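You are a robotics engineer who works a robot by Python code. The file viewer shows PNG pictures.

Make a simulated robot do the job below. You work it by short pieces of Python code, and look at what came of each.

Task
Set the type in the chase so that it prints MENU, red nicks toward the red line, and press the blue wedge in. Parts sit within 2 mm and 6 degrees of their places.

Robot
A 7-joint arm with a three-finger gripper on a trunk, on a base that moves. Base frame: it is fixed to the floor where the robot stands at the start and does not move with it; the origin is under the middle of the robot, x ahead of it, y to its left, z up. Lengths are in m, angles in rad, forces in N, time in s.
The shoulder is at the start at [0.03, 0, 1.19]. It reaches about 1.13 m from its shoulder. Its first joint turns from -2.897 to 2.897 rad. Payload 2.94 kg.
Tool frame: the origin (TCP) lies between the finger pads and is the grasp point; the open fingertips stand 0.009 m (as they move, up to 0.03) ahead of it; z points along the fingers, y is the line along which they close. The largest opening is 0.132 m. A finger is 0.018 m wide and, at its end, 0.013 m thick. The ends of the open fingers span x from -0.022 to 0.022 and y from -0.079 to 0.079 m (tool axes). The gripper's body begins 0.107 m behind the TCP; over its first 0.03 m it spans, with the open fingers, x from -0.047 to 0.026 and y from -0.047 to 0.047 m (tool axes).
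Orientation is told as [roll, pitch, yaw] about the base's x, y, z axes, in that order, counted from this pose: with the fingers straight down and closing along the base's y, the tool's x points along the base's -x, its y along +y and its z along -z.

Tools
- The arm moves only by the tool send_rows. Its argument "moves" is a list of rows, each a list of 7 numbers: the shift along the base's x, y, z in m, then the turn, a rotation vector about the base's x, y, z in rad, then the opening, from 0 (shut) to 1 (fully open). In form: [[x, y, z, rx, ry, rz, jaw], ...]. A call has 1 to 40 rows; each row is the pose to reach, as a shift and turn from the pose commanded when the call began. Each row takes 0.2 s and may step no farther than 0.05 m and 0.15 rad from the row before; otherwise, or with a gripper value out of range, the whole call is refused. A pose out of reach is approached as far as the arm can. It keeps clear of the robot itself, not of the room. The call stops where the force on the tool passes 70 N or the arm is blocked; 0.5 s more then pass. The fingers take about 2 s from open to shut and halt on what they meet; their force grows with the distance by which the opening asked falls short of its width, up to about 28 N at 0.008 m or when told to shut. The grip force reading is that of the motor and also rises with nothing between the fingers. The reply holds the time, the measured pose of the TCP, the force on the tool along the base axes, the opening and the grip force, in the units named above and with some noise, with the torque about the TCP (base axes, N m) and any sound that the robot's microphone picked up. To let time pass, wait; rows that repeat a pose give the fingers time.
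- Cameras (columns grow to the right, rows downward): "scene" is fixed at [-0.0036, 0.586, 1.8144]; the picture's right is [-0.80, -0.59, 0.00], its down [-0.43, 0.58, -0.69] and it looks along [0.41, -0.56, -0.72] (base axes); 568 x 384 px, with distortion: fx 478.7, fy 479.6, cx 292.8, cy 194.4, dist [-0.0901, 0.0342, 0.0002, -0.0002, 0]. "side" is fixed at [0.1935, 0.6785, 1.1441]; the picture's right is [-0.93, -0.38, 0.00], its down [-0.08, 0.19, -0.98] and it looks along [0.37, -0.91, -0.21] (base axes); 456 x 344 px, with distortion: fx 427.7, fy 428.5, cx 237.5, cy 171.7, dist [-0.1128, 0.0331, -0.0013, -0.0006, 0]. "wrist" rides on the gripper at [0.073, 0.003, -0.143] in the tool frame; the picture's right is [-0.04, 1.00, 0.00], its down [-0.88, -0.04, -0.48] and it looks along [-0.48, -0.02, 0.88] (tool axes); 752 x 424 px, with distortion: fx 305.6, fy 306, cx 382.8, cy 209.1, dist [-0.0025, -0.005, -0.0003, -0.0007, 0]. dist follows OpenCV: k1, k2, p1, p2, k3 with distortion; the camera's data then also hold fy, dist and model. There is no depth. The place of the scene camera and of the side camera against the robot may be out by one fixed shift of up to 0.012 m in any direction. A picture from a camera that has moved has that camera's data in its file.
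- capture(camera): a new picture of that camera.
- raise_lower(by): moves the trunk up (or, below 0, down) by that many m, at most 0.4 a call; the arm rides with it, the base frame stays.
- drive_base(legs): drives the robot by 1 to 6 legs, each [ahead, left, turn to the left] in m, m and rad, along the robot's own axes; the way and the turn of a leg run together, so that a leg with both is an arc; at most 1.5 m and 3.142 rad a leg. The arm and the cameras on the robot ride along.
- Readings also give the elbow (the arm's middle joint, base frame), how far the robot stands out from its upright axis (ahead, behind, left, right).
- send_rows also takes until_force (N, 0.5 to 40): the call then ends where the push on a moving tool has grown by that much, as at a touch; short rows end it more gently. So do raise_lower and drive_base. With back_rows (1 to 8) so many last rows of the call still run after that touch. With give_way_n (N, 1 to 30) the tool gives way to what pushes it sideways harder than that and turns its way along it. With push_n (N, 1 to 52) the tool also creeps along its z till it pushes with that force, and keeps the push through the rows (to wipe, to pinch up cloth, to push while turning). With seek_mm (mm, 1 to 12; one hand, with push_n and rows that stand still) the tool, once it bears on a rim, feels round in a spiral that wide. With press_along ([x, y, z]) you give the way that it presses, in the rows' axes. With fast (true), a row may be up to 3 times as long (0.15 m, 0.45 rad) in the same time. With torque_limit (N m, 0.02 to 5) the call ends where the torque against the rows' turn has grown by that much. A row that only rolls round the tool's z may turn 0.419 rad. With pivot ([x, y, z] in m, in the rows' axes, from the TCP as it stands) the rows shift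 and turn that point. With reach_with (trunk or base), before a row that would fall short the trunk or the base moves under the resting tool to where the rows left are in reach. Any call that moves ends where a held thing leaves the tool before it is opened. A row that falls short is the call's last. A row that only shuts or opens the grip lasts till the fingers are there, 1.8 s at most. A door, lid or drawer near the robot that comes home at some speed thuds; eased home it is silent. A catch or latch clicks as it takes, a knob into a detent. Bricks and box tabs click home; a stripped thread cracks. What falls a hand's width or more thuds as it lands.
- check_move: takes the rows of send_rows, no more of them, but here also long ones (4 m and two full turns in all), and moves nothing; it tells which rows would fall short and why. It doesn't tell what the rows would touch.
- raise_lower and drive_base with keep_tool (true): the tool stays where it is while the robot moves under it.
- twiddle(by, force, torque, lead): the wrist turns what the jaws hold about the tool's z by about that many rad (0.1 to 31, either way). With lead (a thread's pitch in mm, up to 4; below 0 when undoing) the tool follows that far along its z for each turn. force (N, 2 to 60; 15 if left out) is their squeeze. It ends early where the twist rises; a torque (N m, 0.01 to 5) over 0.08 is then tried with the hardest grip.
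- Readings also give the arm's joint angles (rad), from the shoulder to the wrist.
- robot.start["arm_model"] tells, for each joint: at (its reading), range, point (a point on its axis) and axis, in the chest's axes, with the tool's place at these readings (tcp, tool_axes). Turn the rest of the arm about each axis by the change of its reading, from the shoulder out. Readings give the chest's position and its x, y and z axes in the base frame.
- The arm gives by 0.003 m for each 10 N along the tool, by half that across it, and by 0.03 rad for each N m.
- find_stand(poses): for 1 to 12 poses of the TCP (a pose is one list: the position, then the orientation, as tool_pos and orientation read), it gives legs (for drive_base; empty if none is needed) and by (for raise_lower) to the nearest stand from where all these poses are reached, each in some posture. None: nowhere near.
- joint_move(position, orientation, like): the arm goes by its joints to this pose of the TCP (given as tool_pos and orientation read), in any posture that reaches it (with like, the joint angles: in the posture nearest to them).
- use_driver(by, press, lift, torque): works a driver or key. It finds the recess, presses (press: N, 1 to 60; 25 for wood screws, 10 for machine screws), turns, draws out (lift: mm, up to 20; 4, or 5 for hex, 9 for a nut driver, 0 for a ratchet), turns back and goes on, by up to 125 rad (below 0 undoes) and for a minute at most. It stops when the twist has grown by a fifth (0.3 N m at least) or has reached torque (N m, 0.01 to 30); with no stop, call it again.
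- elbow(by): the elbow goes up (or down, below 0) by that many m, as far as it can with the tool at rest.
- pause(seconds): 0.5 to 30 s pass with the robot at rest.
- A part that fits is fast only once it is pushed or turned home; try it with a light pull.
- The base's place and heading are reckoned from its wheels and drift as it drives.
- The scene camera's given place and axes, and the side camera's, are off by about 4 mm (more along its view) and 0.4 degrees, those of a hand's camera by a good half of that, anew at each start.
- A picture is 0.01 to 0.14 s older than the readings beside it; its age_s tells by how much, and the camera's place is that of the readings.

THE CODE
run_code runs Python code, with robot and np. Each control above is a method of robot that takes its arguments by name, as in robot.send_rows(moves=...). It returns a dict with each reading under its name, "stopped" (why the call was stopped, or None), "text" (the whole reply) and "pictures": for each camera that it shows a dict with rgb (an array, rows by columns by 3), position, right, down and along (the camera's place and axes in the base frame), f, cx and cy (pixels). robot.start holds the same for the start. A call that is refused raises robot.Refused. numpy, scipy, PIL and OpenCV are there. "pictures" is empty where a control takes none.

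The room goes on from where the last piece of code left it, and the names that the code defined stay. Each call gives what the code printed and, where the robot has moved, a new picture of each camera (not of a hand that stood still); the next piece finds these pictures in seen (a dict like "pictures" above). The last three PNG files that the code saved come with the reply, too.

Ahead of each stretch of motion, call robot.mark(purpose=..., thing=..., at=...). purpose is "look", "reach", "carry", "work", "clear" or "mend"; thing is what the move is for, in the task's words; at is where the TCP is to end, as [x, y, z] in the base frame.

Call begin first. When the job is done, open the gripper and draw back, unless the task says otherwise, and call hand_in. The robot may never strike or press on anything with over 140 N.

Request:
begin()

```text
The code runs in /workdir/runs/start0.
clock: 0.0
tool_pos: [0.4611, -0.1878, 1.0734]
orientation: [0.001, 0.002, 0.0]
force: [0.2, 0.3, -0.3]
torque: [-0.01, -0.01, -0.01]
finger_gap: 0.1323
grip_force: 0.0
joint angles: [0.429, -0.038, 0.459, 1.901, 0.007, 0.806, -0.435]
elbow: [0.1388, -0.0486, 1.6009]
trunk travel left (down, up): [-0.253, 0.287]
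robot x, y, heading: [0.001, 0.0004, 0.0]
stands out: [0.526, 0.269, 0.273, 0.276]
chest position: [0.0186, 0.0004, 1.1894]
chest axes: [[0.9999, 0.0, -0.0163], [0.0, 1.0, 0.0002], [0.0163, -0.0002, 0.9999]]
at 0 s; pictures: scene, wrist, side
```

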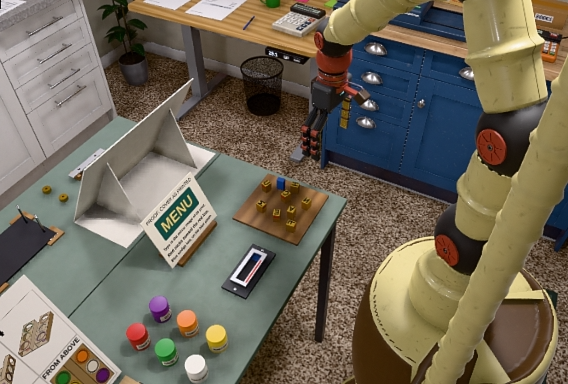

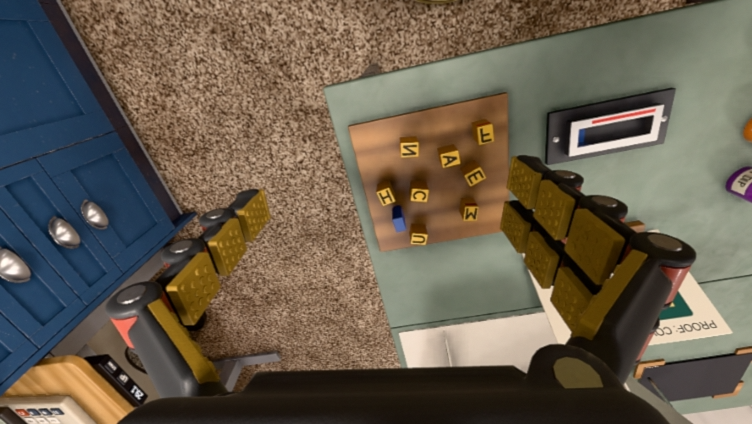

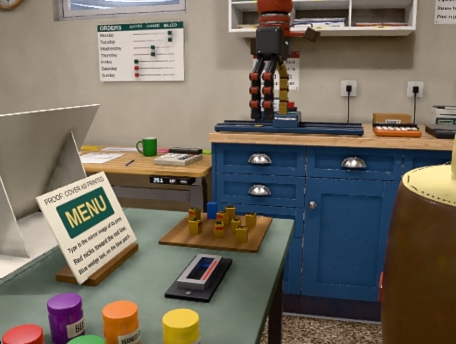

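```python
from PIL import Image
import cv2, json
print(robot.start.keys())
P=robot.start['pictures']
for k,v in P.items():
    print(k,{a:b for a,b in v.items() if a!='rgb'})
def crop(p,box,s,name):
    im=Image.fromarray(p['rgb']).crop(box)
    im=im.resize((im.width*s,im.height*s),Image.LANCZOS); im.save(name)
crop(P['wrist'],(340,70,700,270),4,'a.png')
crop(P['side'],(20,160,300,320),5,'b.png')
crop(P['scene'],(130,150,350,310),6,'c.png')
print(robot.start['arm_model'])
```

```text
dict_keys(['stopped', 'text', 'clock', 'tool_pos', 'orientation', 'force', 'torque', 'finger_gap', 'grip_force', 'joint angles', 'elbow', 'trunk travel left (down, up)', 'robot x, y, heading', 'stands out', 'chest position', 'chest axes', 'pictures', 'arm_model'])
scene {'position': array([-0.0036,  0.586 ,  1.8144]), 'right': array([-0.8044, -0.5941,  0.    ]), 'down': array([-0.428 ,  0.5795, -0.6935]), 'along': array([ 0.412 , -0.5579, -0.7204]), 'f': 478.7, 'cx': 292.8, 'cy': 194.4, 'fy': 479.6, 'dist': array([-0.0901,  0.0342,  0.0002, -0.0002,  0.    ]), 'model': 'radial', 'age_s': 0.104}
wrist {'position': array([ 0.3911, -0.1842,  1.2159]), 'right': array([4.310e-02, 9.991e-01, 4.000e-04]), 'down': array([ 0.8792, -0.0382,  0.4749]), 'along': array([ 0.4746, -0.0201, -0.88  ]), 'f': 305.6, 'cx': 382.8, 'cy': 209.1, 'fy': 306.0, 'dist': array([-0.0025, -0.005 , -0.0003, -0.0007,  0.    ]), 'model': 'radial', 'age_s': 0.018}
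side {'position': array([0.1935, 0.6785, 1.1441]), 'right': array([-0.9263, -0.3767,  0.    ]), 'down': array([-0.0788,  0.1938, -0.9779]), 'along': array([ 0.3683, -0.9059, -0.2092]), 'f': 427.7, 'cx': 237.5, 'cy': 171.7, 'fy': 428.5, 'dist': array([-0.1128,  0.0331, -0.0013, -0.0006,  0.    ]), 'model': 'radial', 'age_s': 0.122}
{'at': [0.42883, -0.03875, 0.45989, 1.90084, 0.00733, 0.80547, -0.43371], 'range': [[-2.86234, 2.86234], [-1.46608, 2.05949], [-0.45379, 1.65806], [0.03491, 2.56563], [-2.86234, 2.86234], [-2.00713, 2.00713], [-3.00197, 3.00197]], 'point': [[0.0135, 0.0002, -0.1779], [0.0106, 0.0003, 0.0001], [-0.0009, 0.004, 0.2233], [0.1136, -0.0498, 0.4123], [0.2282, -0.1017, 0.3544], [0.4179, -0.1871, 0.1659], [0.4201, -0.1872, 0.096]], 'axis': [[0.0163, -0.0002, -0.9999], [0.4158, 0.9094, 0.0066], [0.4158, 0.9094, 0.0066], [0.4158, 0.9094, 0.0066], [0.6758, -0.3041, -0.6715], [0.4202, 0.9073, 0.012], [0.0314, -0.0013, -0.9995]], 'slides': [False, False, False, False, False, False, False], 'tcp': [0.4263, -0.1875, -0.1019], 'tool_axes': [[-0.9995, 0.0001, -0.0314], [0.0002, 1.0, -0.0013], [0.0314, -0.0013, -0.9995]]}
at 0 s; pictures: a.png, b.png, c.png
```

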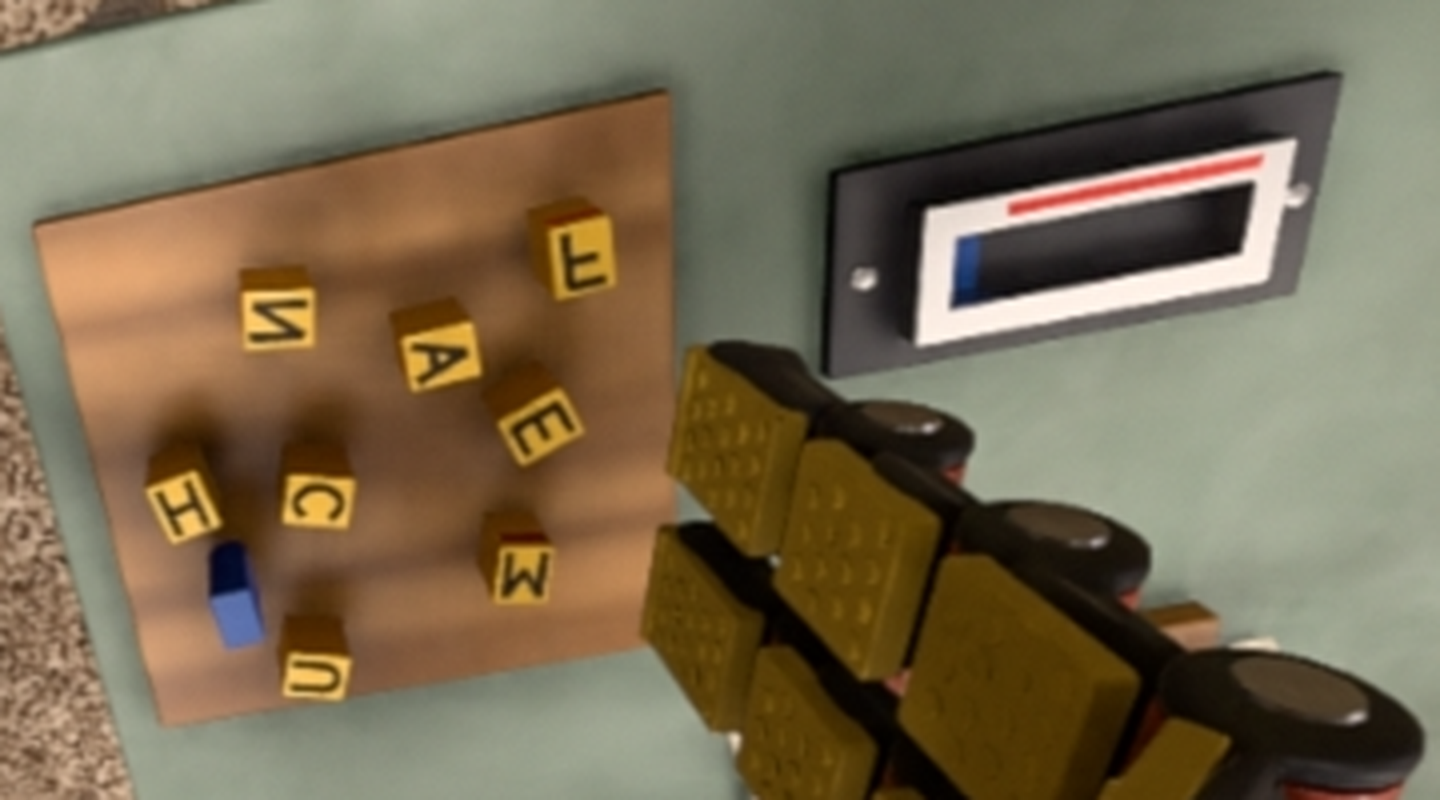

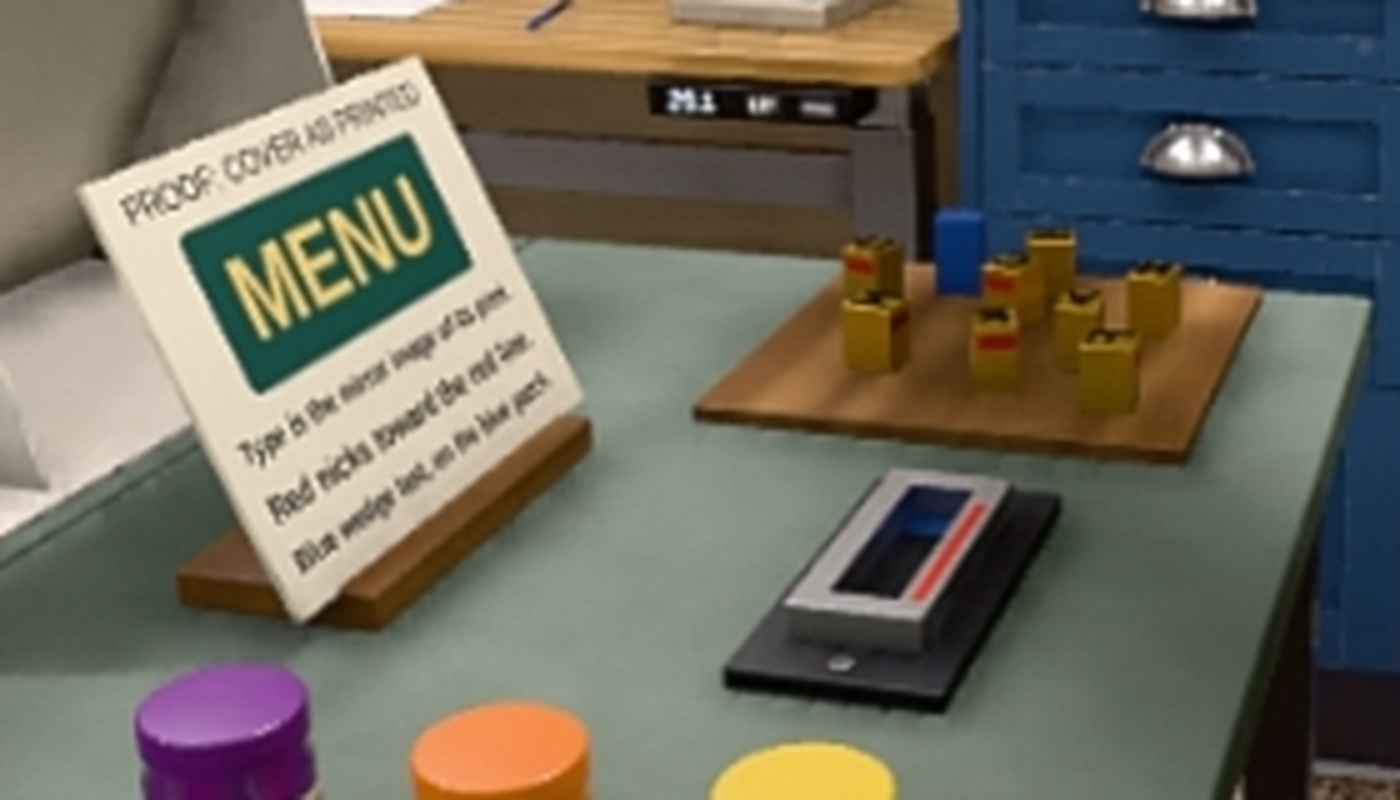

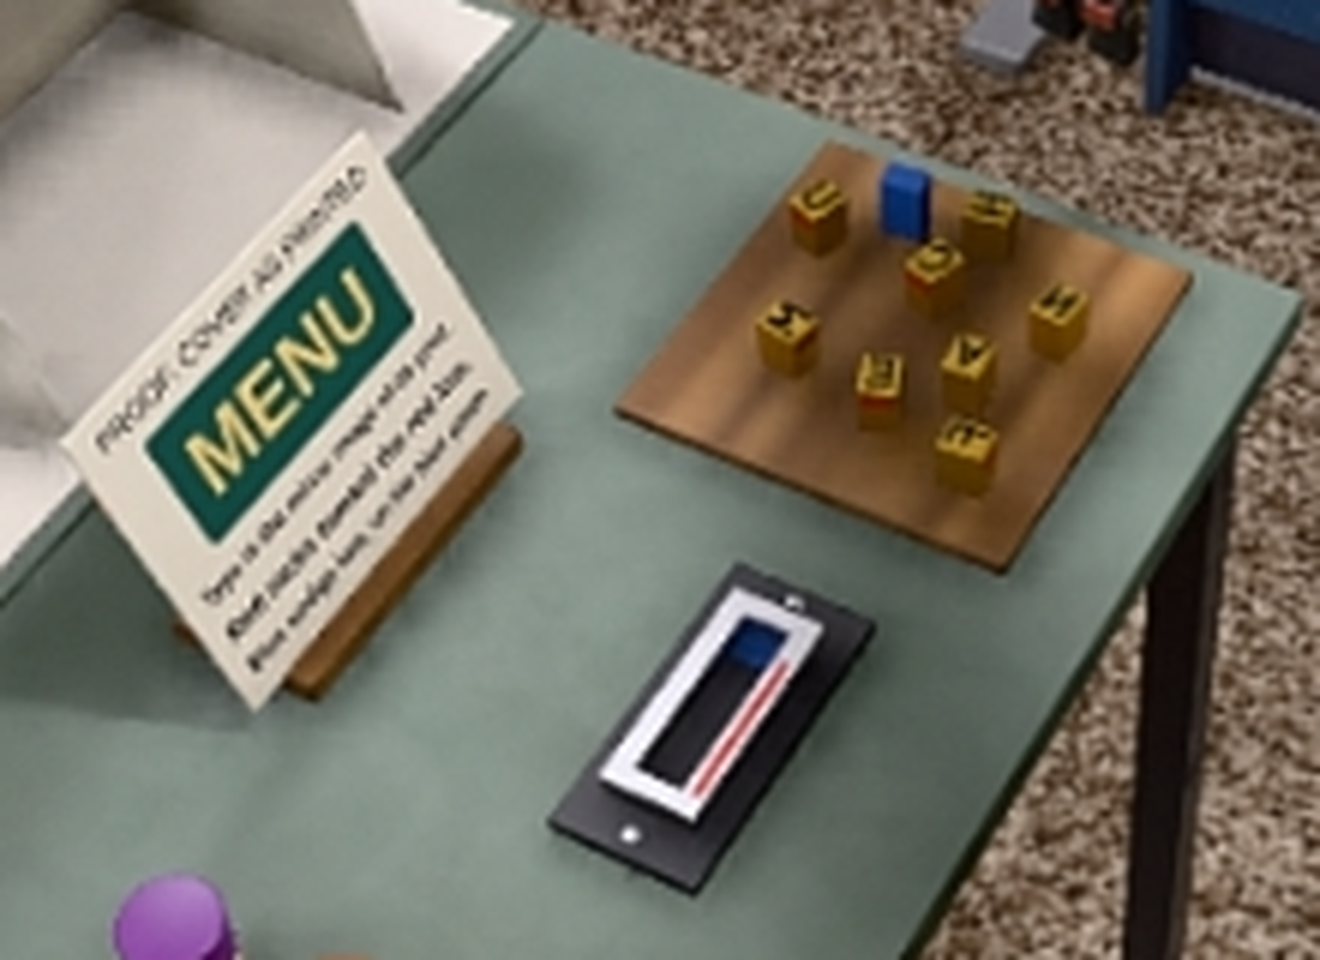

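```python
def avgcap(cam,n=6):
    ps=[robot.capture(camera=cam)['pictures'][cam] for _ in range(n)]
    p=dict(ps[-1]); p['rgb']=np.clip(np.mean([q['rgb'].astype(float) for q in ps],0)+.5,0,255).astype(np.uint8)
    for k in ('position','right','down','along'): p[k]=np.mean([q[k] for q in ps],0)
    return p
def KD(p): return np.array([[p['f'],0,p['cx']],[0,p['fy'],p['cy']],[0,0,1.]]),np.array(p['dist'],float)
def Rm(p):
    R=np.array([p['right'],p['down'],p['along']],float); u,s,vt=np.linalg.svd(R); return u@vt
def ray(p,uv):
    K,D=KD(p); n=cv2.undistortPoints(np.array([[uv]],float),K,D)[0,0]
    d=Rm(p).T@np.array([n[0],n[1],1]); return np.array(p['position'],float),d/np.linalg.norm(d)
def proj(p,X):
    K,D=KD(p); X=np.atleast_2d(np.array(X,float)); c=(X-p['position'])@Rm(p).T
    return cv2.projectPoints(c,np.zeros(3),np.zeros(3),K,D)[0][:,0]
def onz(p,uv,z):
    o,d=ray(p,uv); return o+d*(z-o[2])/d[2]
def tri(obs):
    A=np.zeros((3,3));b=np.zeros(3)
    for p,uv in obs:
        o,d=ray(p,uv); M=np.eye(3)-np.outer(d,d); A+=M;b+=M@o
    X=np.linalg.solve(A,b); return X,[np.round(proj(p,X)[0]-uv,1) for p,uv in obs]
def un(box,s,uv): return np.array([box[0]+(uv[0]+.5)/s-.5,box[1]+(uv[1]+.5)/s-.5])
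S0={c:avgcap(c) for c in ('scene','side','wrist')}
crop(S0['wrist'],(365,110,505,255),8,'a.png')
crop(S0['wrist'],(535,80,685,175),9,'b.png')
crop(S0['side'],(150,190,280,310),9,'c.png')
bw=(340,70);bs=(20,160);bc=(130,150)
pts={'b1':[(668,90),(1187,455),(1003,567)],'b2':[(35,225),(1262,288),(1193,273)],'b3':[(162,725),None,(830,143)],'b4':[None,(694,410),(615,408)],
'c1':[(923,208),(1008,480),(823,625)],'c2':[(1297,139),(923,617),(696,818)],'c3':[(1270,281),(786,604),(600,775)],'c4':[(916,346),(888,470),(738,587)],
'p1':[(833,172),(1060,495),(877,623)],'p2':[(1341,73),(945,697),(697,888)],'p3':[(1295,293),(725,672),(549,820)],
'Ftop':[(582,258),(1110,335),(966,440)],'Mtop':[(524,574),(875,297),(788,320)],'Ntop':[(279,319),(1155,268),(1059,303)],'Etop':[(540,427),(995,315),(880,375)],'Utop':[(316,677),(872,243),(818,198)],'W':[(238,618),(959,212),(906,172)]}
for k,(w,s,c) in pts.items():
    obs=[]
    if w: obs.append((P['wrist'],un(bw,4,w)))
    if s: obs.append((P['side'],un(bs,5,s)))
    if c: obs.append((P['scene'],un(bc,6,c)))
    X,e=tri(obs); print(k,np.round(X,4),e)
```

```text
b1 [ 0.4462 -0.039   0.8289] [array([-0.4, -1.4]), array([-0.5, -0.2]), array([-0.3, -0.1])]
b2 [ 0.4767 -0.2313  0.8329] [array([-0.8, -1.6]), array([ 0. , -0.1]), array([-0.7, -0.2])]
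b3 [ 0.6695 -0.2002  0.8327] [array([ 0. , -0.5]), array([-0.1, -0.2])]
b4 [ 0.6432 -0.0081  0.828 ] [array([0.5, 0.1]), array([-0.4, -0.1])]
c1 [0.4831 0.039  0.8425] [array([0.2, 0.3]), array([0.7, 0.4]), array([-0.3, -0.3])]
c2 [0.4651 0.1442 0.8427] [array([-0.2, -1.4]), array([0.3, 0.1]), array([-0.7, -0.4])]
c3 [0.5085 0.1522 0.8427] [array([-0.3, -0.8]), array([ 0.3, -0.2]), array([-0.5, -0.1])]
c4 [0.5257 0.0463 0.8429] [array([-0.4, -0.3]), array([1.2, 0.1]), array([-1. , -0.2])]
p1 [0.4731 0.0163 0.829 ] [array([ 0.3, -0.6]), array([0.6, 0.6]), array([-0.5, -0.6])]
p2 [0.4495 0.1627 0.8286] [array([-0.2, -1.1]), array([-0. , -0.1]), array([-0.5, -0.2])]
p3 [0.5176 0.1747 0.8287] [array([-0.4, -0.5]), array([ 0.2, -0.3]), array([-0.4, -0. ])]
Ftop [ 0.4877 -0.068   0.8602] [array([ 0.5, -0.9]), array([0.3, 0.7]), array([-0.3, -0.8])]
Mtop [ 0.5944 -0.0753  0.8606] [array([0.2, 0.4]), array([1. , 0.5]), array([-0.5, -0.3])]
Ntop [ 0.5018 -0.1572  0.8609] [array([-0.1, -1. ]), array([0.3, 0.2]), array([-0.5, -0.5])]
Etop [ 0.5408 -0.0751  0.86  ] [array([ 0.3, -0.6]), array([0.3, 0.4]), array([-0.3, -0.5])]
Utop [ 0.6324 -0.1443  0.8606] [array([0.1, 0.3]), array([0.8, 0.3]), array([-0.5, -0.2])]
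W [ 0.6014 -0.1721  0.8719] [array([-0.4,  1. ]), array([ 1., -0.]), array([-0.6,  0.3])]
at 0 s; pictures: a.png, b.png, c.png
```

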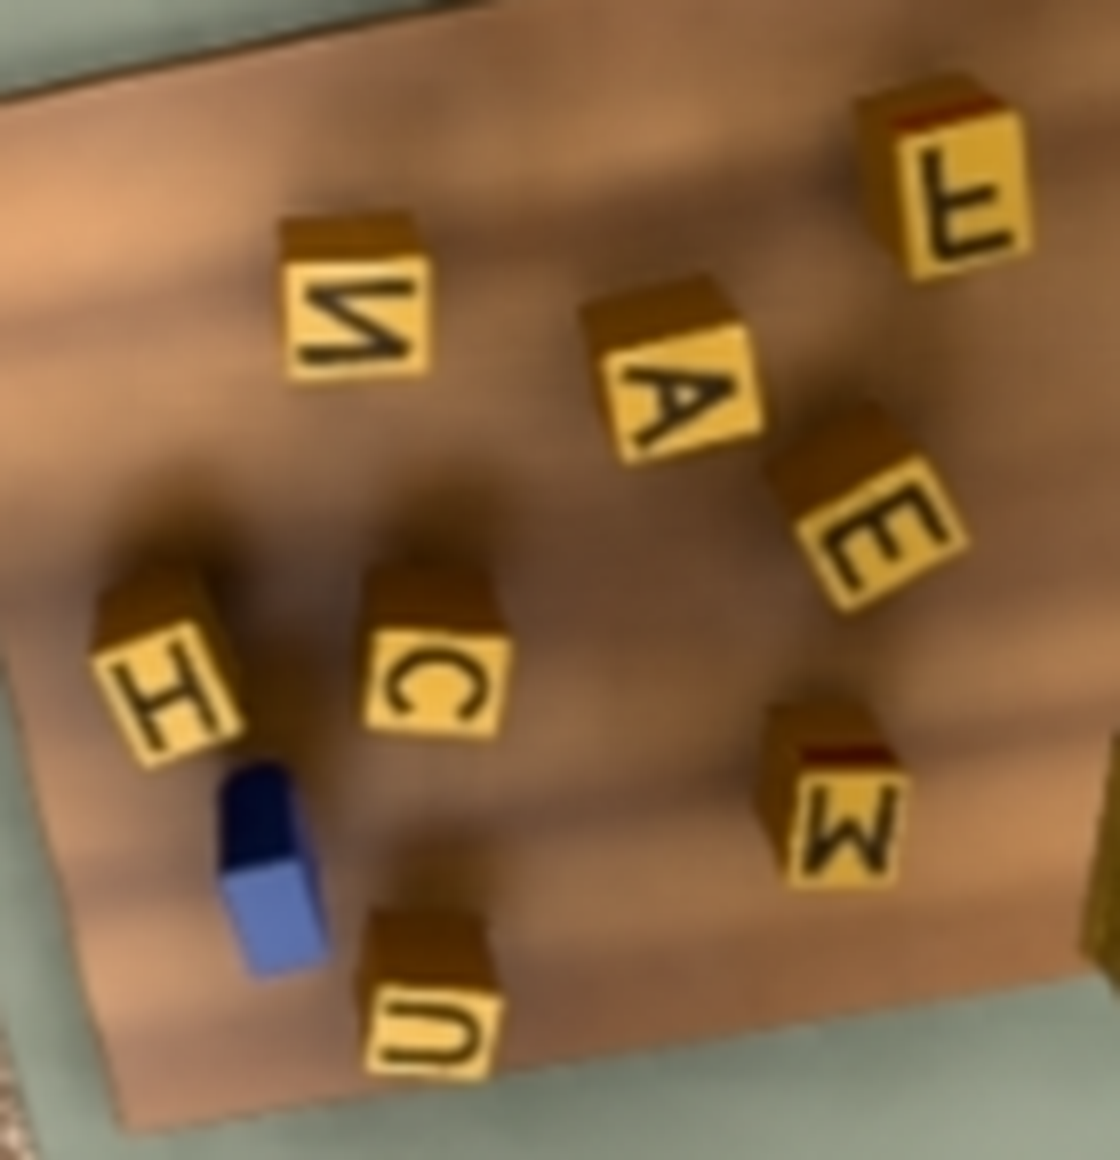

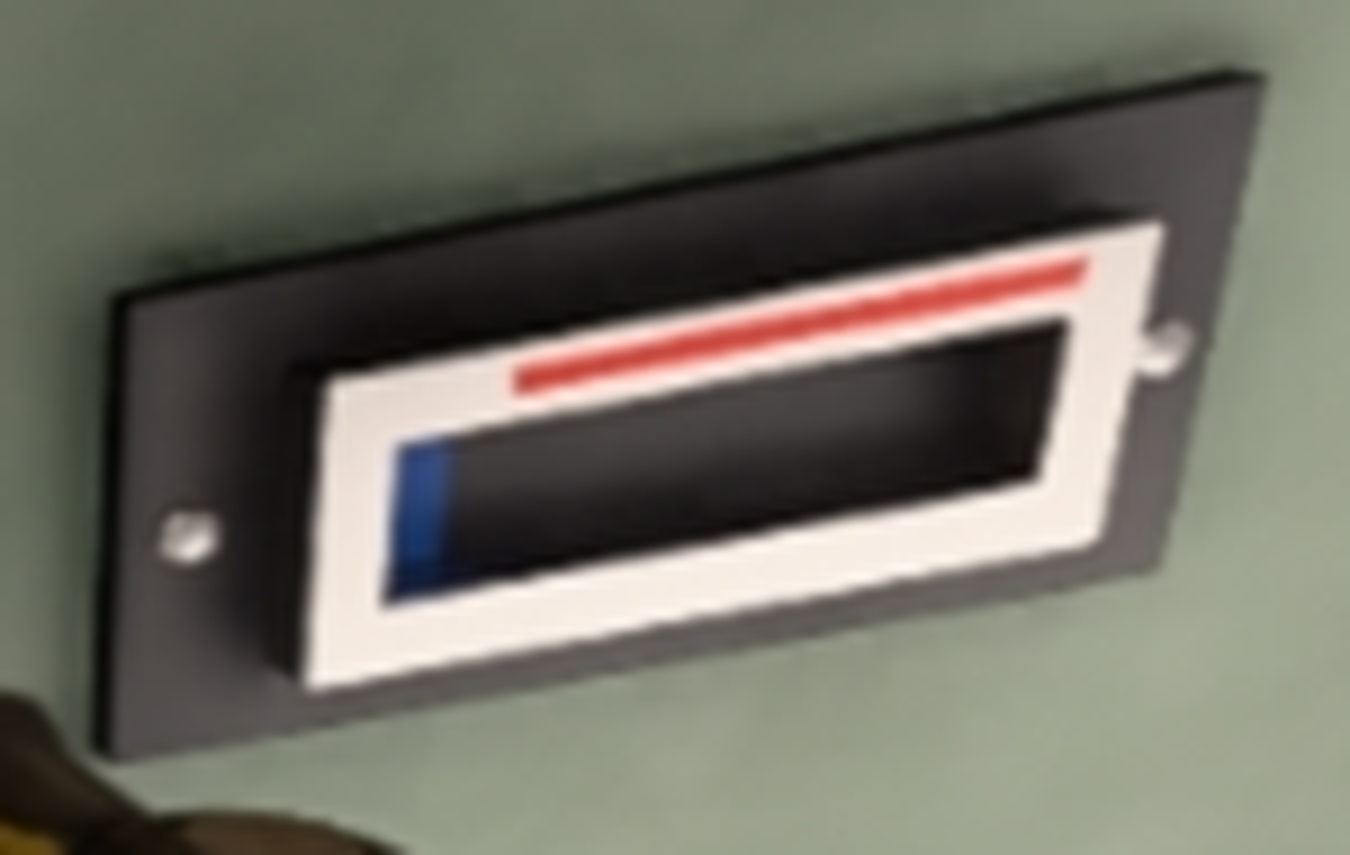

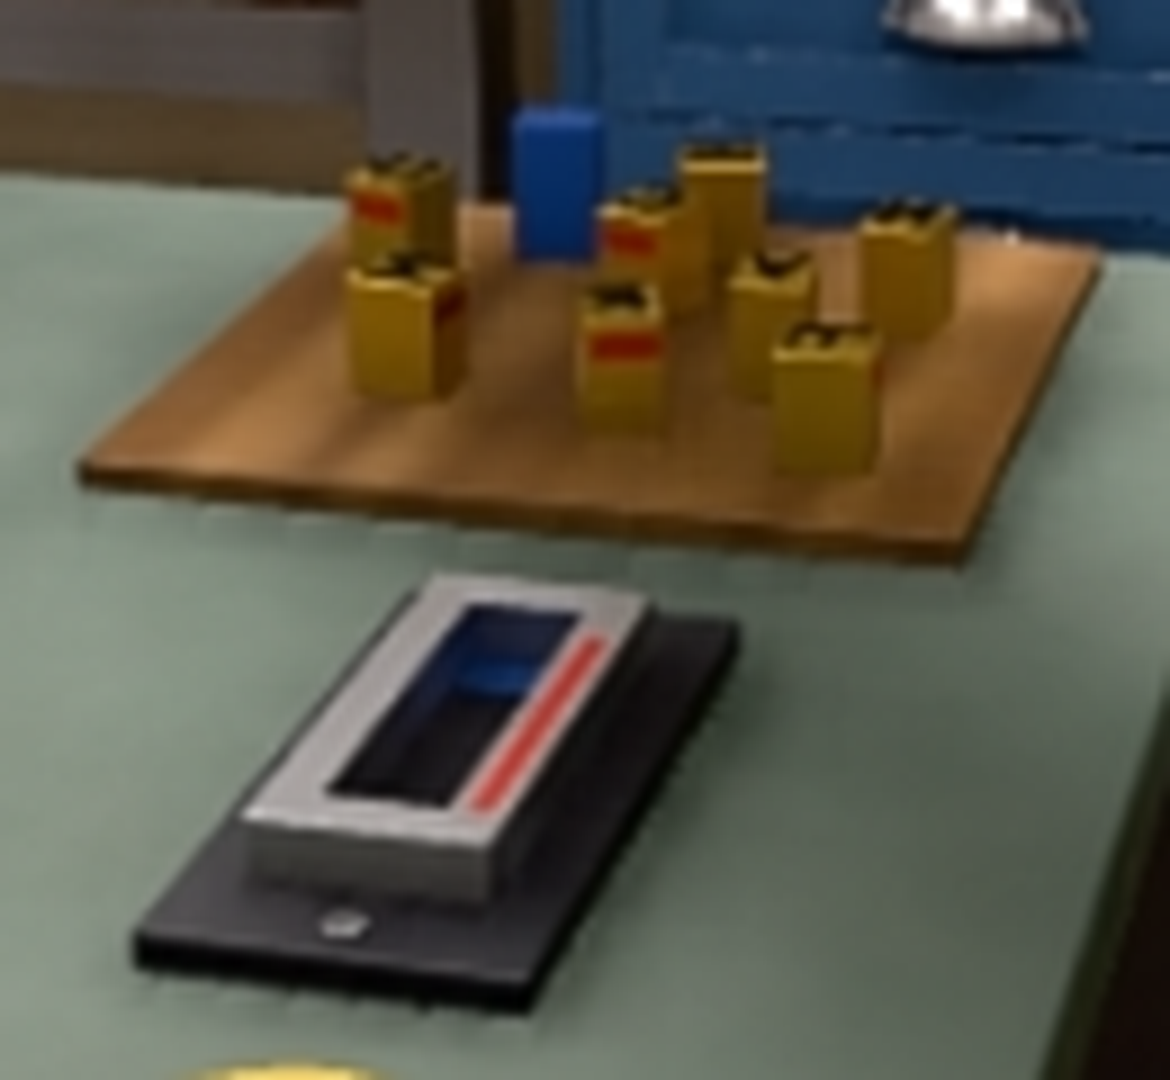

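```python
bx=(365,110)
C={'N':[(283,262),(431,256),(431,373),(289,380)],'E':[(796,518),(919,455),(969,543),(848,612)],'M':[(797,769),(909,772),(893,886),(790,886)],'U':[(372,983),(503,989),(487,1079),(365,1073)],
'W':[(222,874),(298,860),(326,966),(254,979)],'A':[(601,356),(744,321),(765,428),(625,464)],'F':[(895,138),(1020,109),(1032,252),(915,281)],'C':[(374,629),(511,637),(497,738),(364,727)],'H':[(93,657),(192,621),(244,729),(148,769)]}
np.set_printoptions(precision=4,suppress=True,linewidth=160)
T0={}
for k,c in C.items():
    z=0.872 if k=='W' else 0.8605
    X=np.array([onz(S0['wrist'],un(bx,8,u),z) for u in c]); T0[k]=X
    d=np.roll(X,-1,0)-X
    print(k,X.mean(0),np.linalg.norm(d,axis=1)*1000,np.degrees(np.arctan2(d[:,1],d[:,0])))
bx=(535,80)
for k,c in {'out':[(329,381),(1164,220),(1100,541),(304,692)],'in':[(398,444),(1071,317),(1038,478),(383,607)],'red':[(514,370),(1089,256),(1085,283),(513,398)]}.items():
    X=np.array([onz(S0['wrist'],un(bx,9,u),0.8427) for u in c]); T0[k]=X
    d=np.roll(X,-1,0)-X
    print(k,X.mean(0),np.linalg.norm(d,axis=1)*1000,np.degrees(np.arctan2(d[:,1],d[:,0])))
crop(S0['side'],(230,0,330,140),7,'a.png')
crop(S0['scene'],(280,60,380,180),8,'b.png')
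crop(S0['wrist'],(0,0,752,424),2,'c.png')
for k,(s,c) in {'cardTR':((418,57),(362,132)),'cardTL':((80,188),(62,440)),'cardBL':((297,620),(255,712)),'cardBR':((583,402),(523,393))}.items():
    print(k,tri([(P['side'],un(bs,5,s)),(P['scene'],un(bc,6,c))]))
```

```text
N [ 0.5031 -0.1571  0.8605] [21.8517 17.9576 21.4631 18.1809] [  89.9015    0.6809  -89.5274 -178.1001]
E [ 0.541  -0.0752  0.8605] [20.4502 17.6645 20.99   18.9934] [ 117.9608   32.1138  -58.3265 -149.6752]
M [ 0.594  -0.0759  0.8605] [18.5249 21.7127 17.399  22.3201] [  85.7847   -1.0928  -92.5058 -178.2584]
U [ 0.6314 -0.1445  0.8605] [22.707  18.8633 21.6049 18.7526] [ 84.4022  -7.0687 -95.902  176.2914]
W [ 0.6006 -0.1718  0.872 ] [12.5615 20.9376 12.1767 20.9694] [  99.553    12.0577  -80.3932 -166.8931]
A [ 0.5169 -0.1078  0.8605] [21.6267 17.5771 21.6788 17.9747] [ 102.048    14.6066  -76.8948 -165.6043]
F [ 0.4886 -0.0684  0.8605] [17.8729 21.4743 17.2215 21.8867] [ 100.9339   11.8049  -77.7593 -166.4937]
C [ 0.5641 -0.1446  0.8605] [21.9854 18.0924 21.8844 17.4748] [ 83.8762  -5.6521 -97.7442 174.7243]
H [ 0.5643 -0.1877  0.8605] [17.02   21.0616 17.2641 22.0873] [ 109.2609   21.7367  -67.3043 -158.9316]
out [0.4963 0.0959 0.8427] [106.7065  43.6421 107.2151  44.2339] [  99.0065   10.0334  -80.674  -170.6371]
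in [0.4963 0.0958 0.8427] [87.1452 21.9065 87.006  23.094 ] [  98.8751    9.0534  -80.3434 -170.5903]
red [0.4783 0.1007 0.8427] [73.4921  3.5674 73.3972  3.8484] [  99.3821   12.2867  -80.4027 -166.5026]
cardTR (array([0.7413, 0.0256, 0.9715]), [array([0.8, 0.2]), array([-0.6, -0.1])])
cardTL (array([0.7133, 0.22  , 0.9706]), [array([1.5, 0.3]), array([-1. , -0.1])])
cardBL (array([0.6487, 0.2121, 0.8355]), [array([1.4, 0.3]), array([-0.9, -0.2])])
cardBR (array([0.6804, 0.0135, 0.8332]), [array([0.9, 0.2]), array([-0.7, -0.2])])
at 0 s; pictures: a.png, b.png, c.png
```

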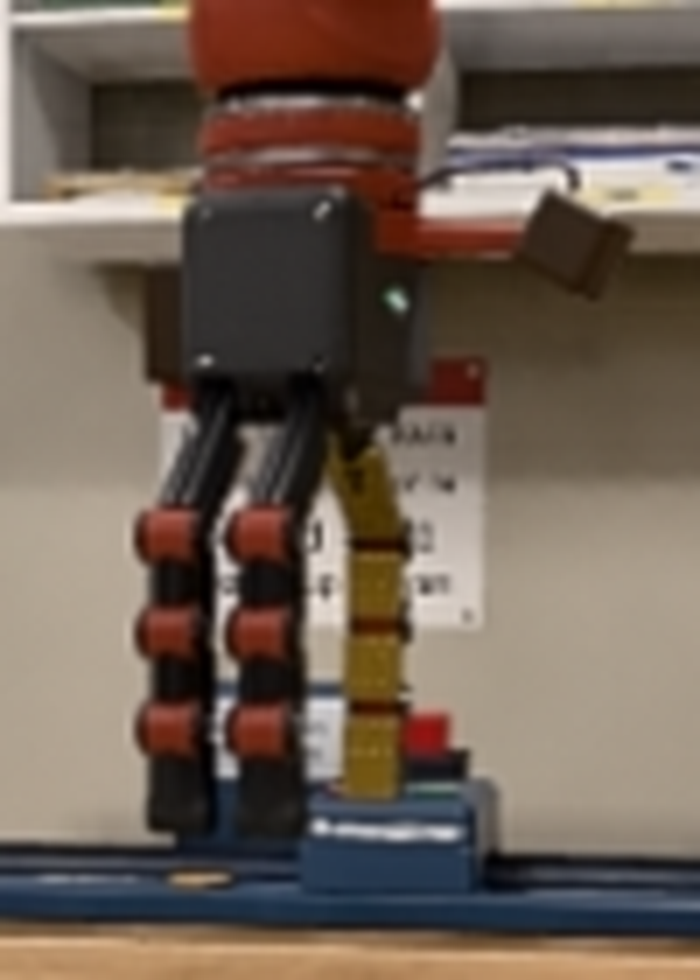

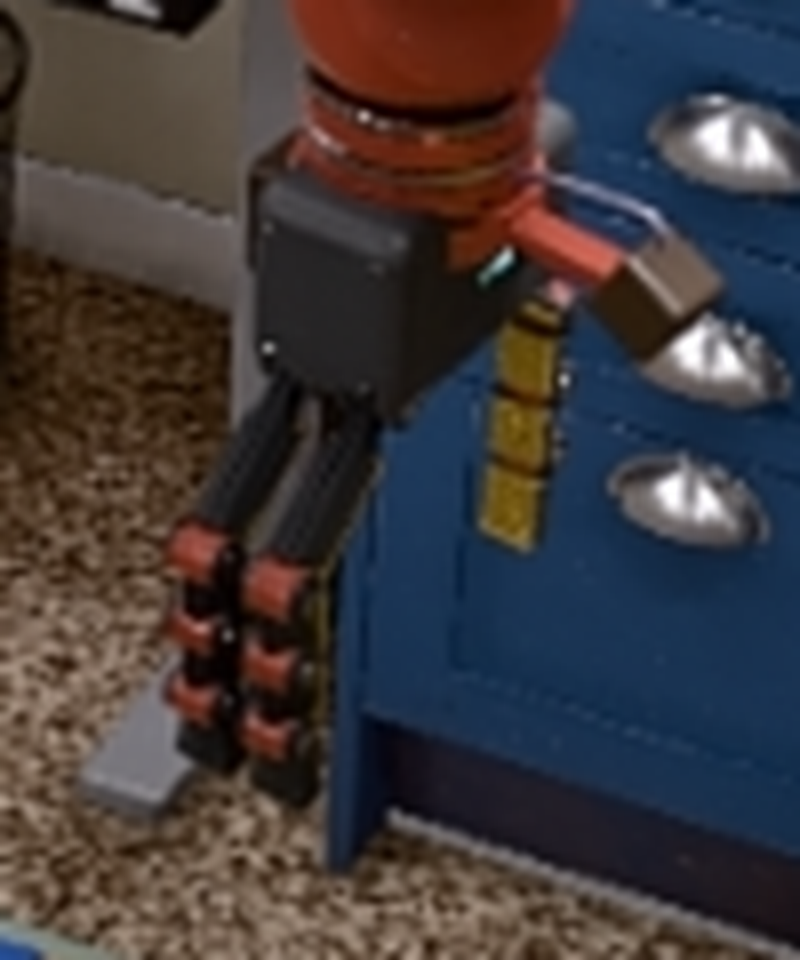

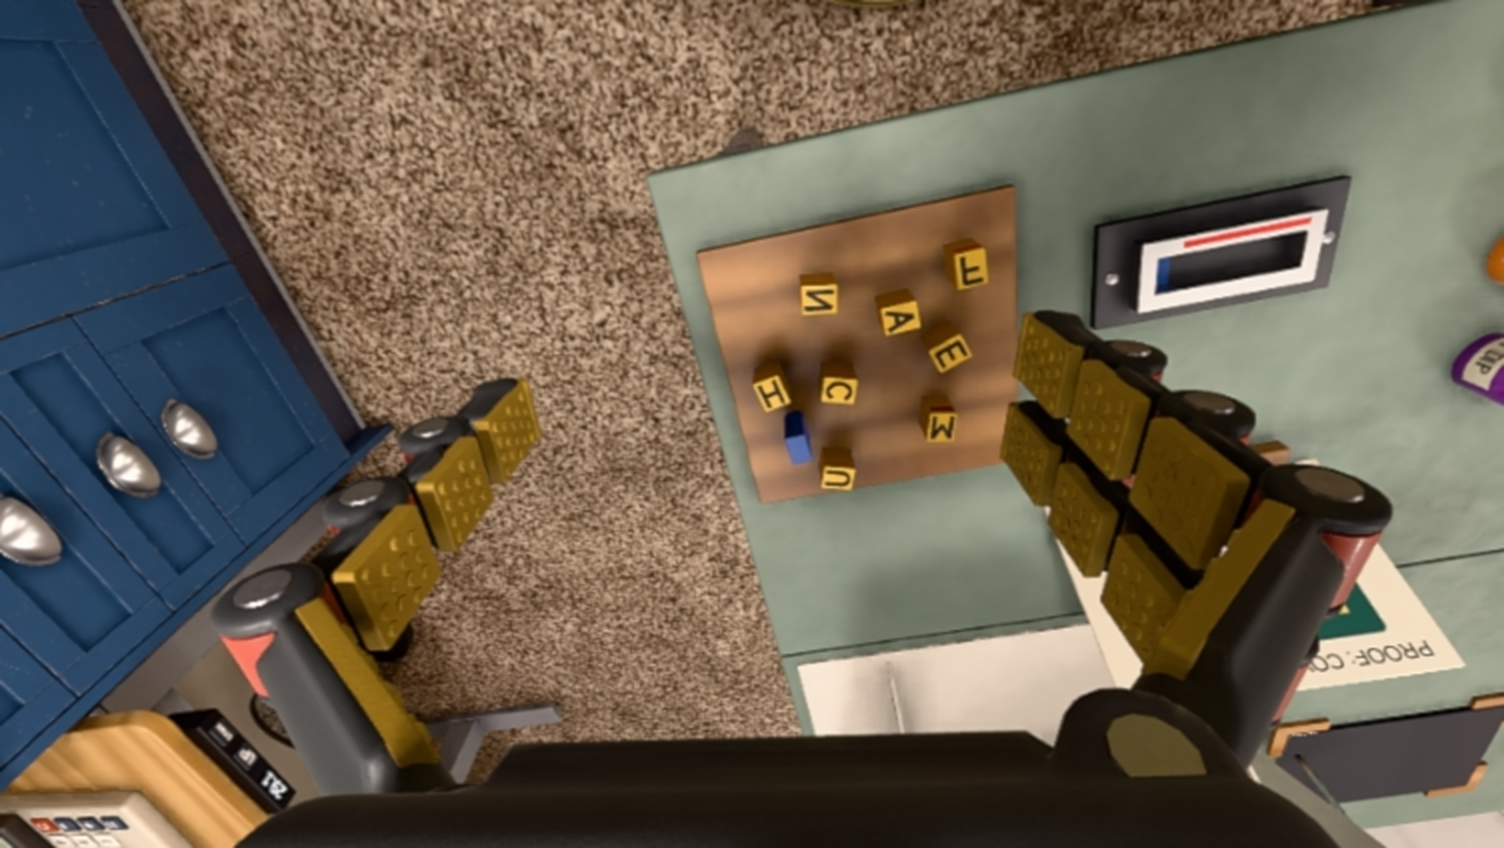

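```python
from scipy.spatial.transform import Rotation as Rot
from scipy.interpolate import CubicSpline, PchipInterpolator
cmd={'p':np.array(robot.start['tool_pos'],float),'yaw':0.0,'jaw':1.0}
LOG=[]
def show(r):
    print({k:r.get(k) for k in ('stopped','clock','tool_pos','orientation','force','torque','finger_gap','grip_force','joint angles')})
    for l in r['text'].split('\n'):
        if any(w in l.lower() for w in ('sound','click','thud','heard','mean')): print('  >',l)
def rows_path(ctrl,yaw=None,jaw=None,step=0.035,ystep=0.13,n=None,yspan=(0,1),jspan=(0,1)):
    # Bezier path from the commanded pose through control points, eased
    pts=np.array([cmd['p']]+[np.array(c,float) for c in ctrl])
    t=np.linspace(0,1,400)[:,None]; B=[np.repeat(p[None],400,0) for p in pts]
    while len(B)>1: B=[(1-t)*B[i]+t*B[i+1] for i in range(len(B)-1)]
    B=B[0]; s=np.r_[0,np.cumsum(np.linalg.norm(np.diff(B,axis=0),axis=1))]; L=s[-1]
    yaw=cmd['yaw'] if yaw is None else yaw; jaw=cmd['jaw'] if jaw is None else jaw
    dy=yaw-cmd['yaw']
    ease=lambda u:(lambda v:0.35*v+0.65*(v*v*(3-2*v)))(np.clip(u,0,1))
    if n is None: n=int(max(2,np.ceil(1.33*L/step),np.ceil(1.33*abs(dy)/ystep/(yspan[1]-yspan[0]))))
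    rows=[]
    for i in range(1,n+1):
        u=i/n; p=np.array([np.interp(ease(u)*L,s,B[:,k]) for k in range(3)]) if L>1e-9 else pts[-1]
        a=ease((u-yspan[0])/(yspan[1]-yspan[0])); j=np.clip((u-jspan[0])/(jspan[1]-jspan[0]),0,1)
        rows.append([*map(float,p-cmd['p']),0.,0.,float(dy*a),float(cmd['jaw']+(jaw-cmd['jaw'])*j)])
    return rows,pts[-1],yaw,jaw
def go(ctrl,yaw=None,jaw=None,kw={},**k):
    rows,p,yaw,jaw=rows_path(ctrl,yaw,jaw,**k)
    r=robot.send_rows(moves=rows,**kw); LOG.append(r)
    cmd.update(p=p.copy(),yaw=yaw,jaw=jaw)
    if r['stopped']: cmd['p']=np.array(r['tool_pos'],float)
    show(r); return r
J=lambda w:w/0.1323
tgt=[0.631,-0.1445,0.945]
rows,*_=rows_path([[0.62,-0.147,1.03],tgt],np.radians(-5.5),J(0.042))
print(len(rows),robot.check_move(moves=rows)['text'])
robot.mark(purpose='reach',thing='type U',at=tgt)
r=go([[0.62,-0.147,1.03],tgt],np.radians(-5.5),J(0.042))
print(r['text'])
S1={c:avgcap(c) for c in ('scene','side','wrist')}
crop(S1['wrist'],(0,0,752,424),2,'a.png')
crop(S1['side'],(140,110,280,260),7,'b.png')
crop(S1['scene'],(210,100,340,240),7,'c.png')
```

```text
9 every row is in reach
{'stopped': None, 'clock': 2.9, 'tool_pos': [0.63, -0.1438, 0.9448], 'orientation': [0.003, 0.002, -0.092], 'force': [0.8, 0.2, -0.8], 'torque': [0.05, 0.01, 0.01], 'finger_gap': 0.0412, 'grip_force': 0.0, 'joint angles': [0.244, 0.408, 0.48, 1.52, 0.01, 0.717, -0.161]}
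clock: 2.9
tool_pos: [0.63, -0.1438, 0.9448]
orientation: [0.003, 0.002, -0.092]
force: [0.8, 0.2, -0.8]
torque: [0.05, 0.01, 0.01]
finger_gap: 0.0412
grip_force: 0.0
joint angles: [0.244, 0.408, 0.48, 1.52, 0.01, 0.717, -0.161]
elbow: [0.3096, -0.0707, 1.5012]
joints allow a turn about the tool's z of: [3.142, -2.793]
trunk travel left (down, up): [-0.253, 0.287]
robot x, y, heading: [0.001, 0.0004, 0.0]
stands out: [0.691, 0.269, 0.273, 0.27]
chest position: [0.0215, -0.001, 1.1895]
chest axes: [[0.9998, 0.0, -0.0182], [0.0, 1.0, 0.0002], [0.0182, -0.0002, 0.9998]]
at 3 s; pictures: scene, wrist, side, a.png, b.png, c.png
```

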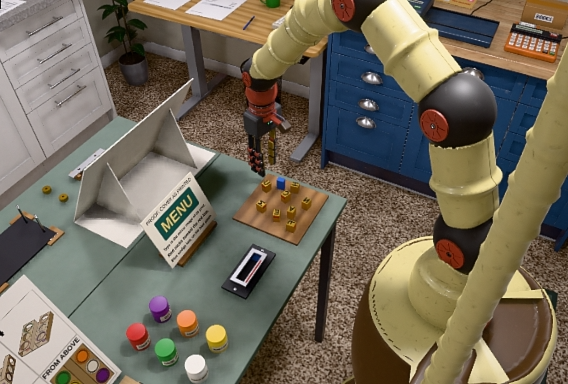

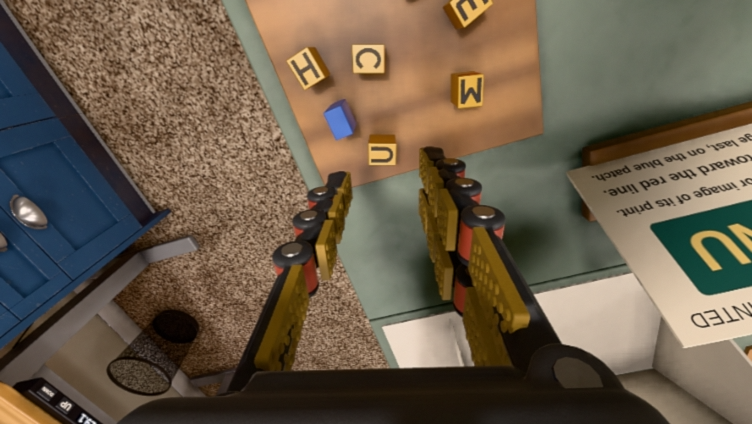

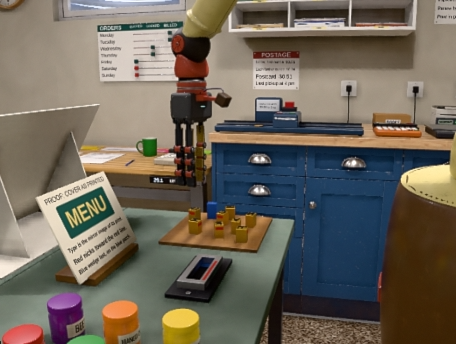

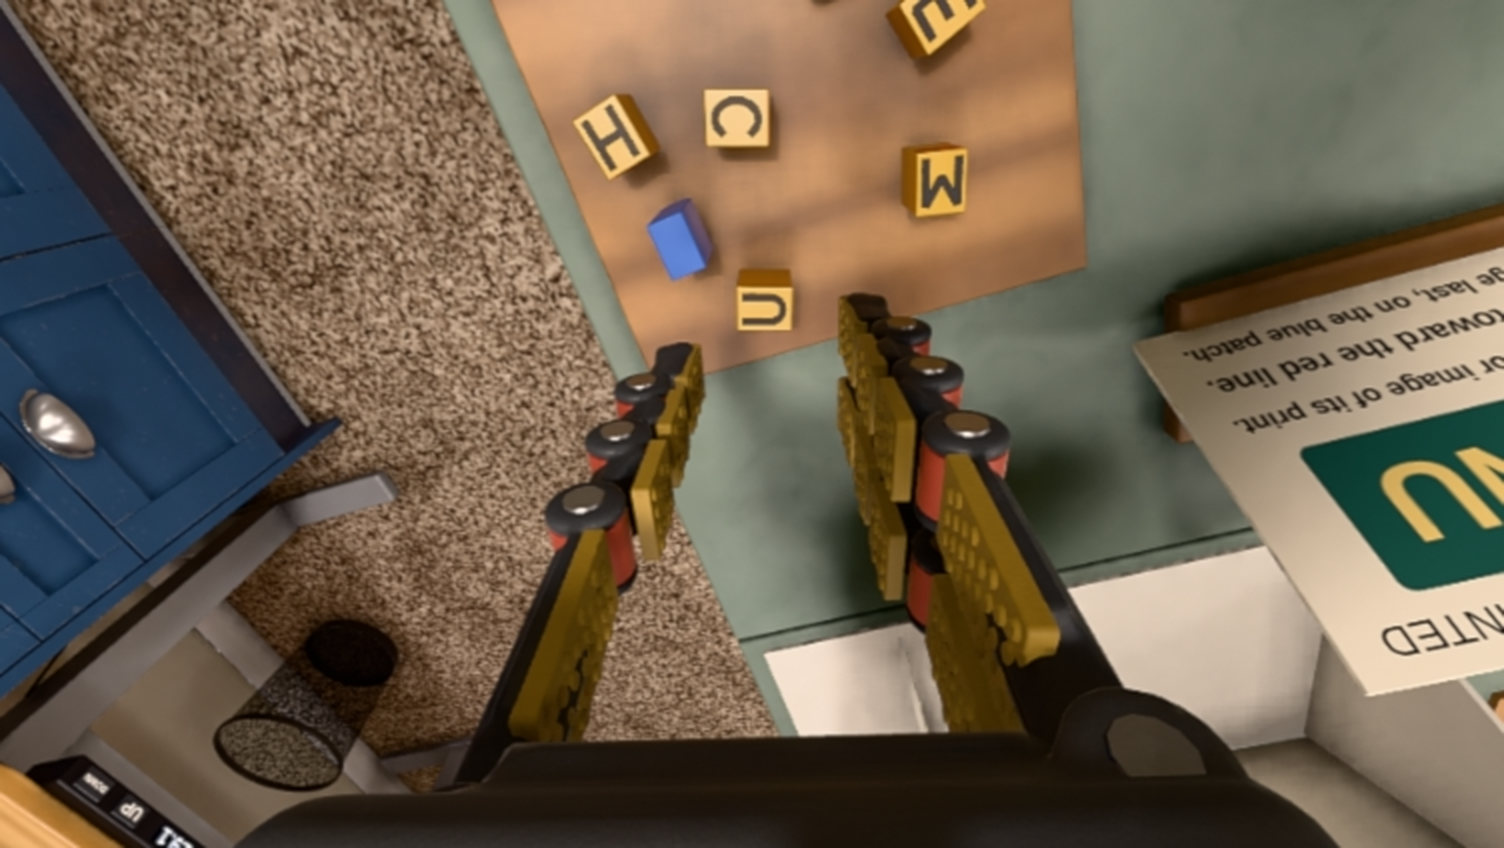

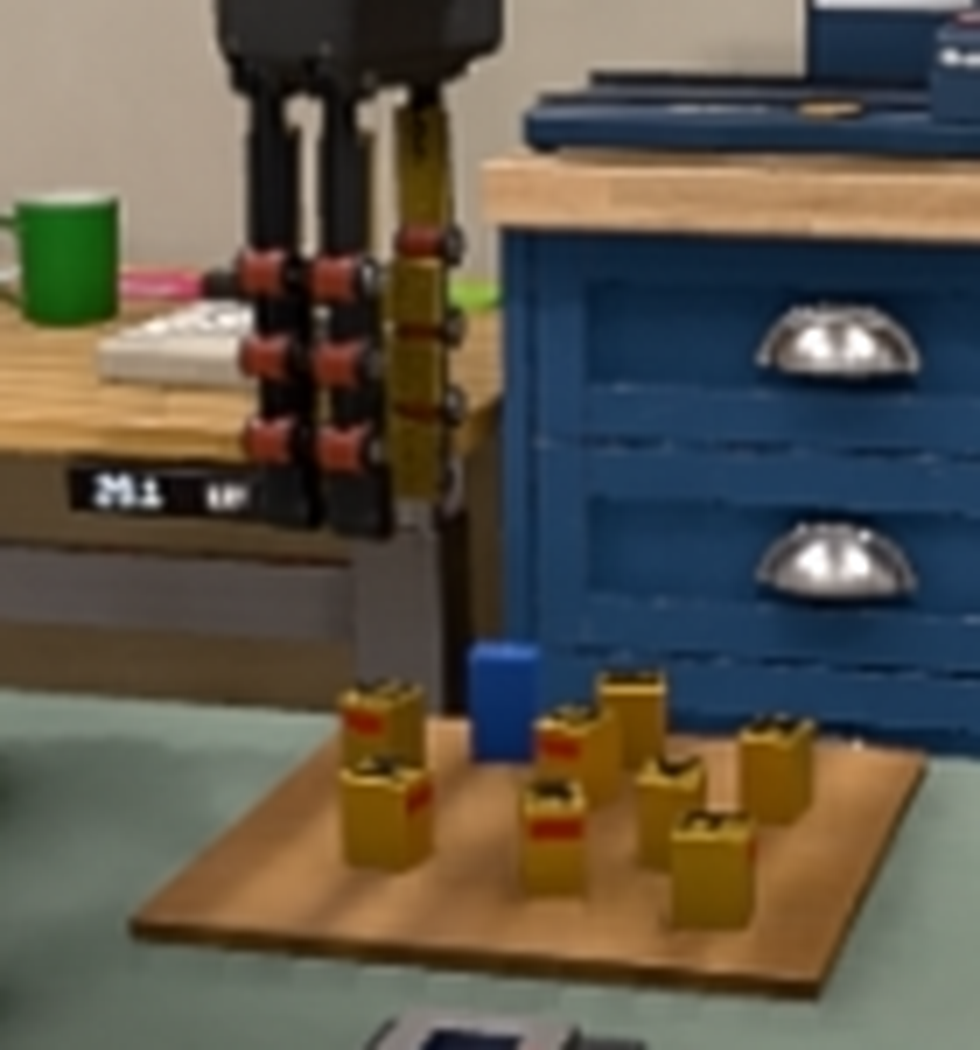

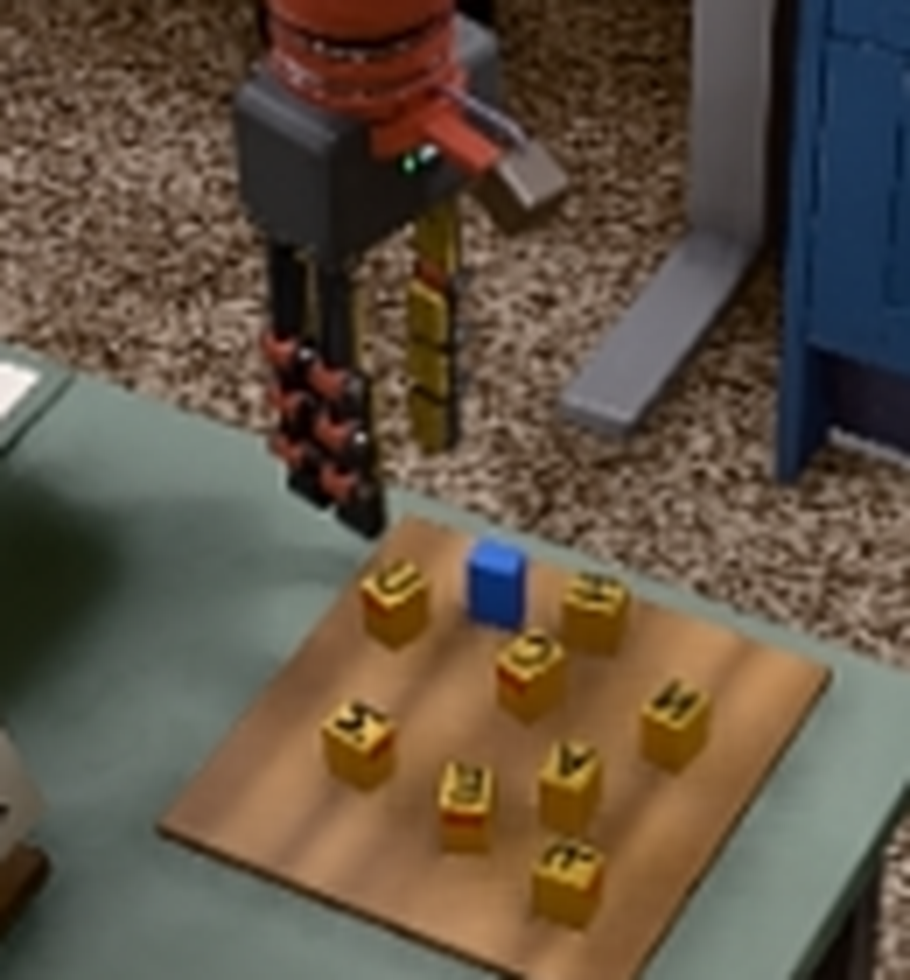

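```python
crop(S1['wrist'],(310,90,460,220),9,'a.png')
crop(S1['wrist'],(275,0,505,130),6,'b.png')
def toolR(o): return Rot.from_euler('xyz',o).as_matrix()@np.diag([-1,1,-1.])
def totool(r,X): return (np.array(X)-r['tool_pos'])@toolR(r['orientation'])
def fromtool(r,X): return np.array(X)@toolR(r['orientation']).T+r['tool_pos']
r1=r
for rr,S in ((robot.start,S0),(r1,S1)):
    print(totool(rr,S['wrist']['position']), Rm(S['wrist'])@toolR(rr['orientation']))
X,e=tri([(S1['side'],un((140,110),7,(412,499))),(S1['scene'],un((210,100),7,(430,447)))]); print(X,e,totool(r1,X))
c=robot.capture(camera='wrist'); print(c.keys(), c['text'])
print([robot.capture(camera='wrist')['pictures']['wrist']['position'] for _ in range(4)])
```

```text
[ 0.0703  0.0037 -0.1424] [[-0.0431  0.9991  0.0005]
 [-0.8782 -0.0377 -0.4768]
 [-0.4763 -0.021   0.879 ]]
[ 0.0717  0.0036 -0.1428] [[-0.0414  0.9991  0.0009]
 [-0.8785 -0.0359 -0.4765]
 [-0.476  -0.0205  0.8792]]
[ 0.6304 -0.1665  0.9193] [array([1.1, 0.3]), array([-0.9, -0.4])] [-0.0025 -0.0227  0.0254]
dict_keys(['stopped', 'text', 'taken', 'pictures']) taken
[array([ 0.5592, -0.1341,  1.0878]), array([ 0.5592, -0.1341,  1.0878]), array([ 0.5592, -0.1341,  1.0878]), array([ 0.5592, -0.1341,  1.0878])]
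at 3 s; pictures: a.png, b.png
```

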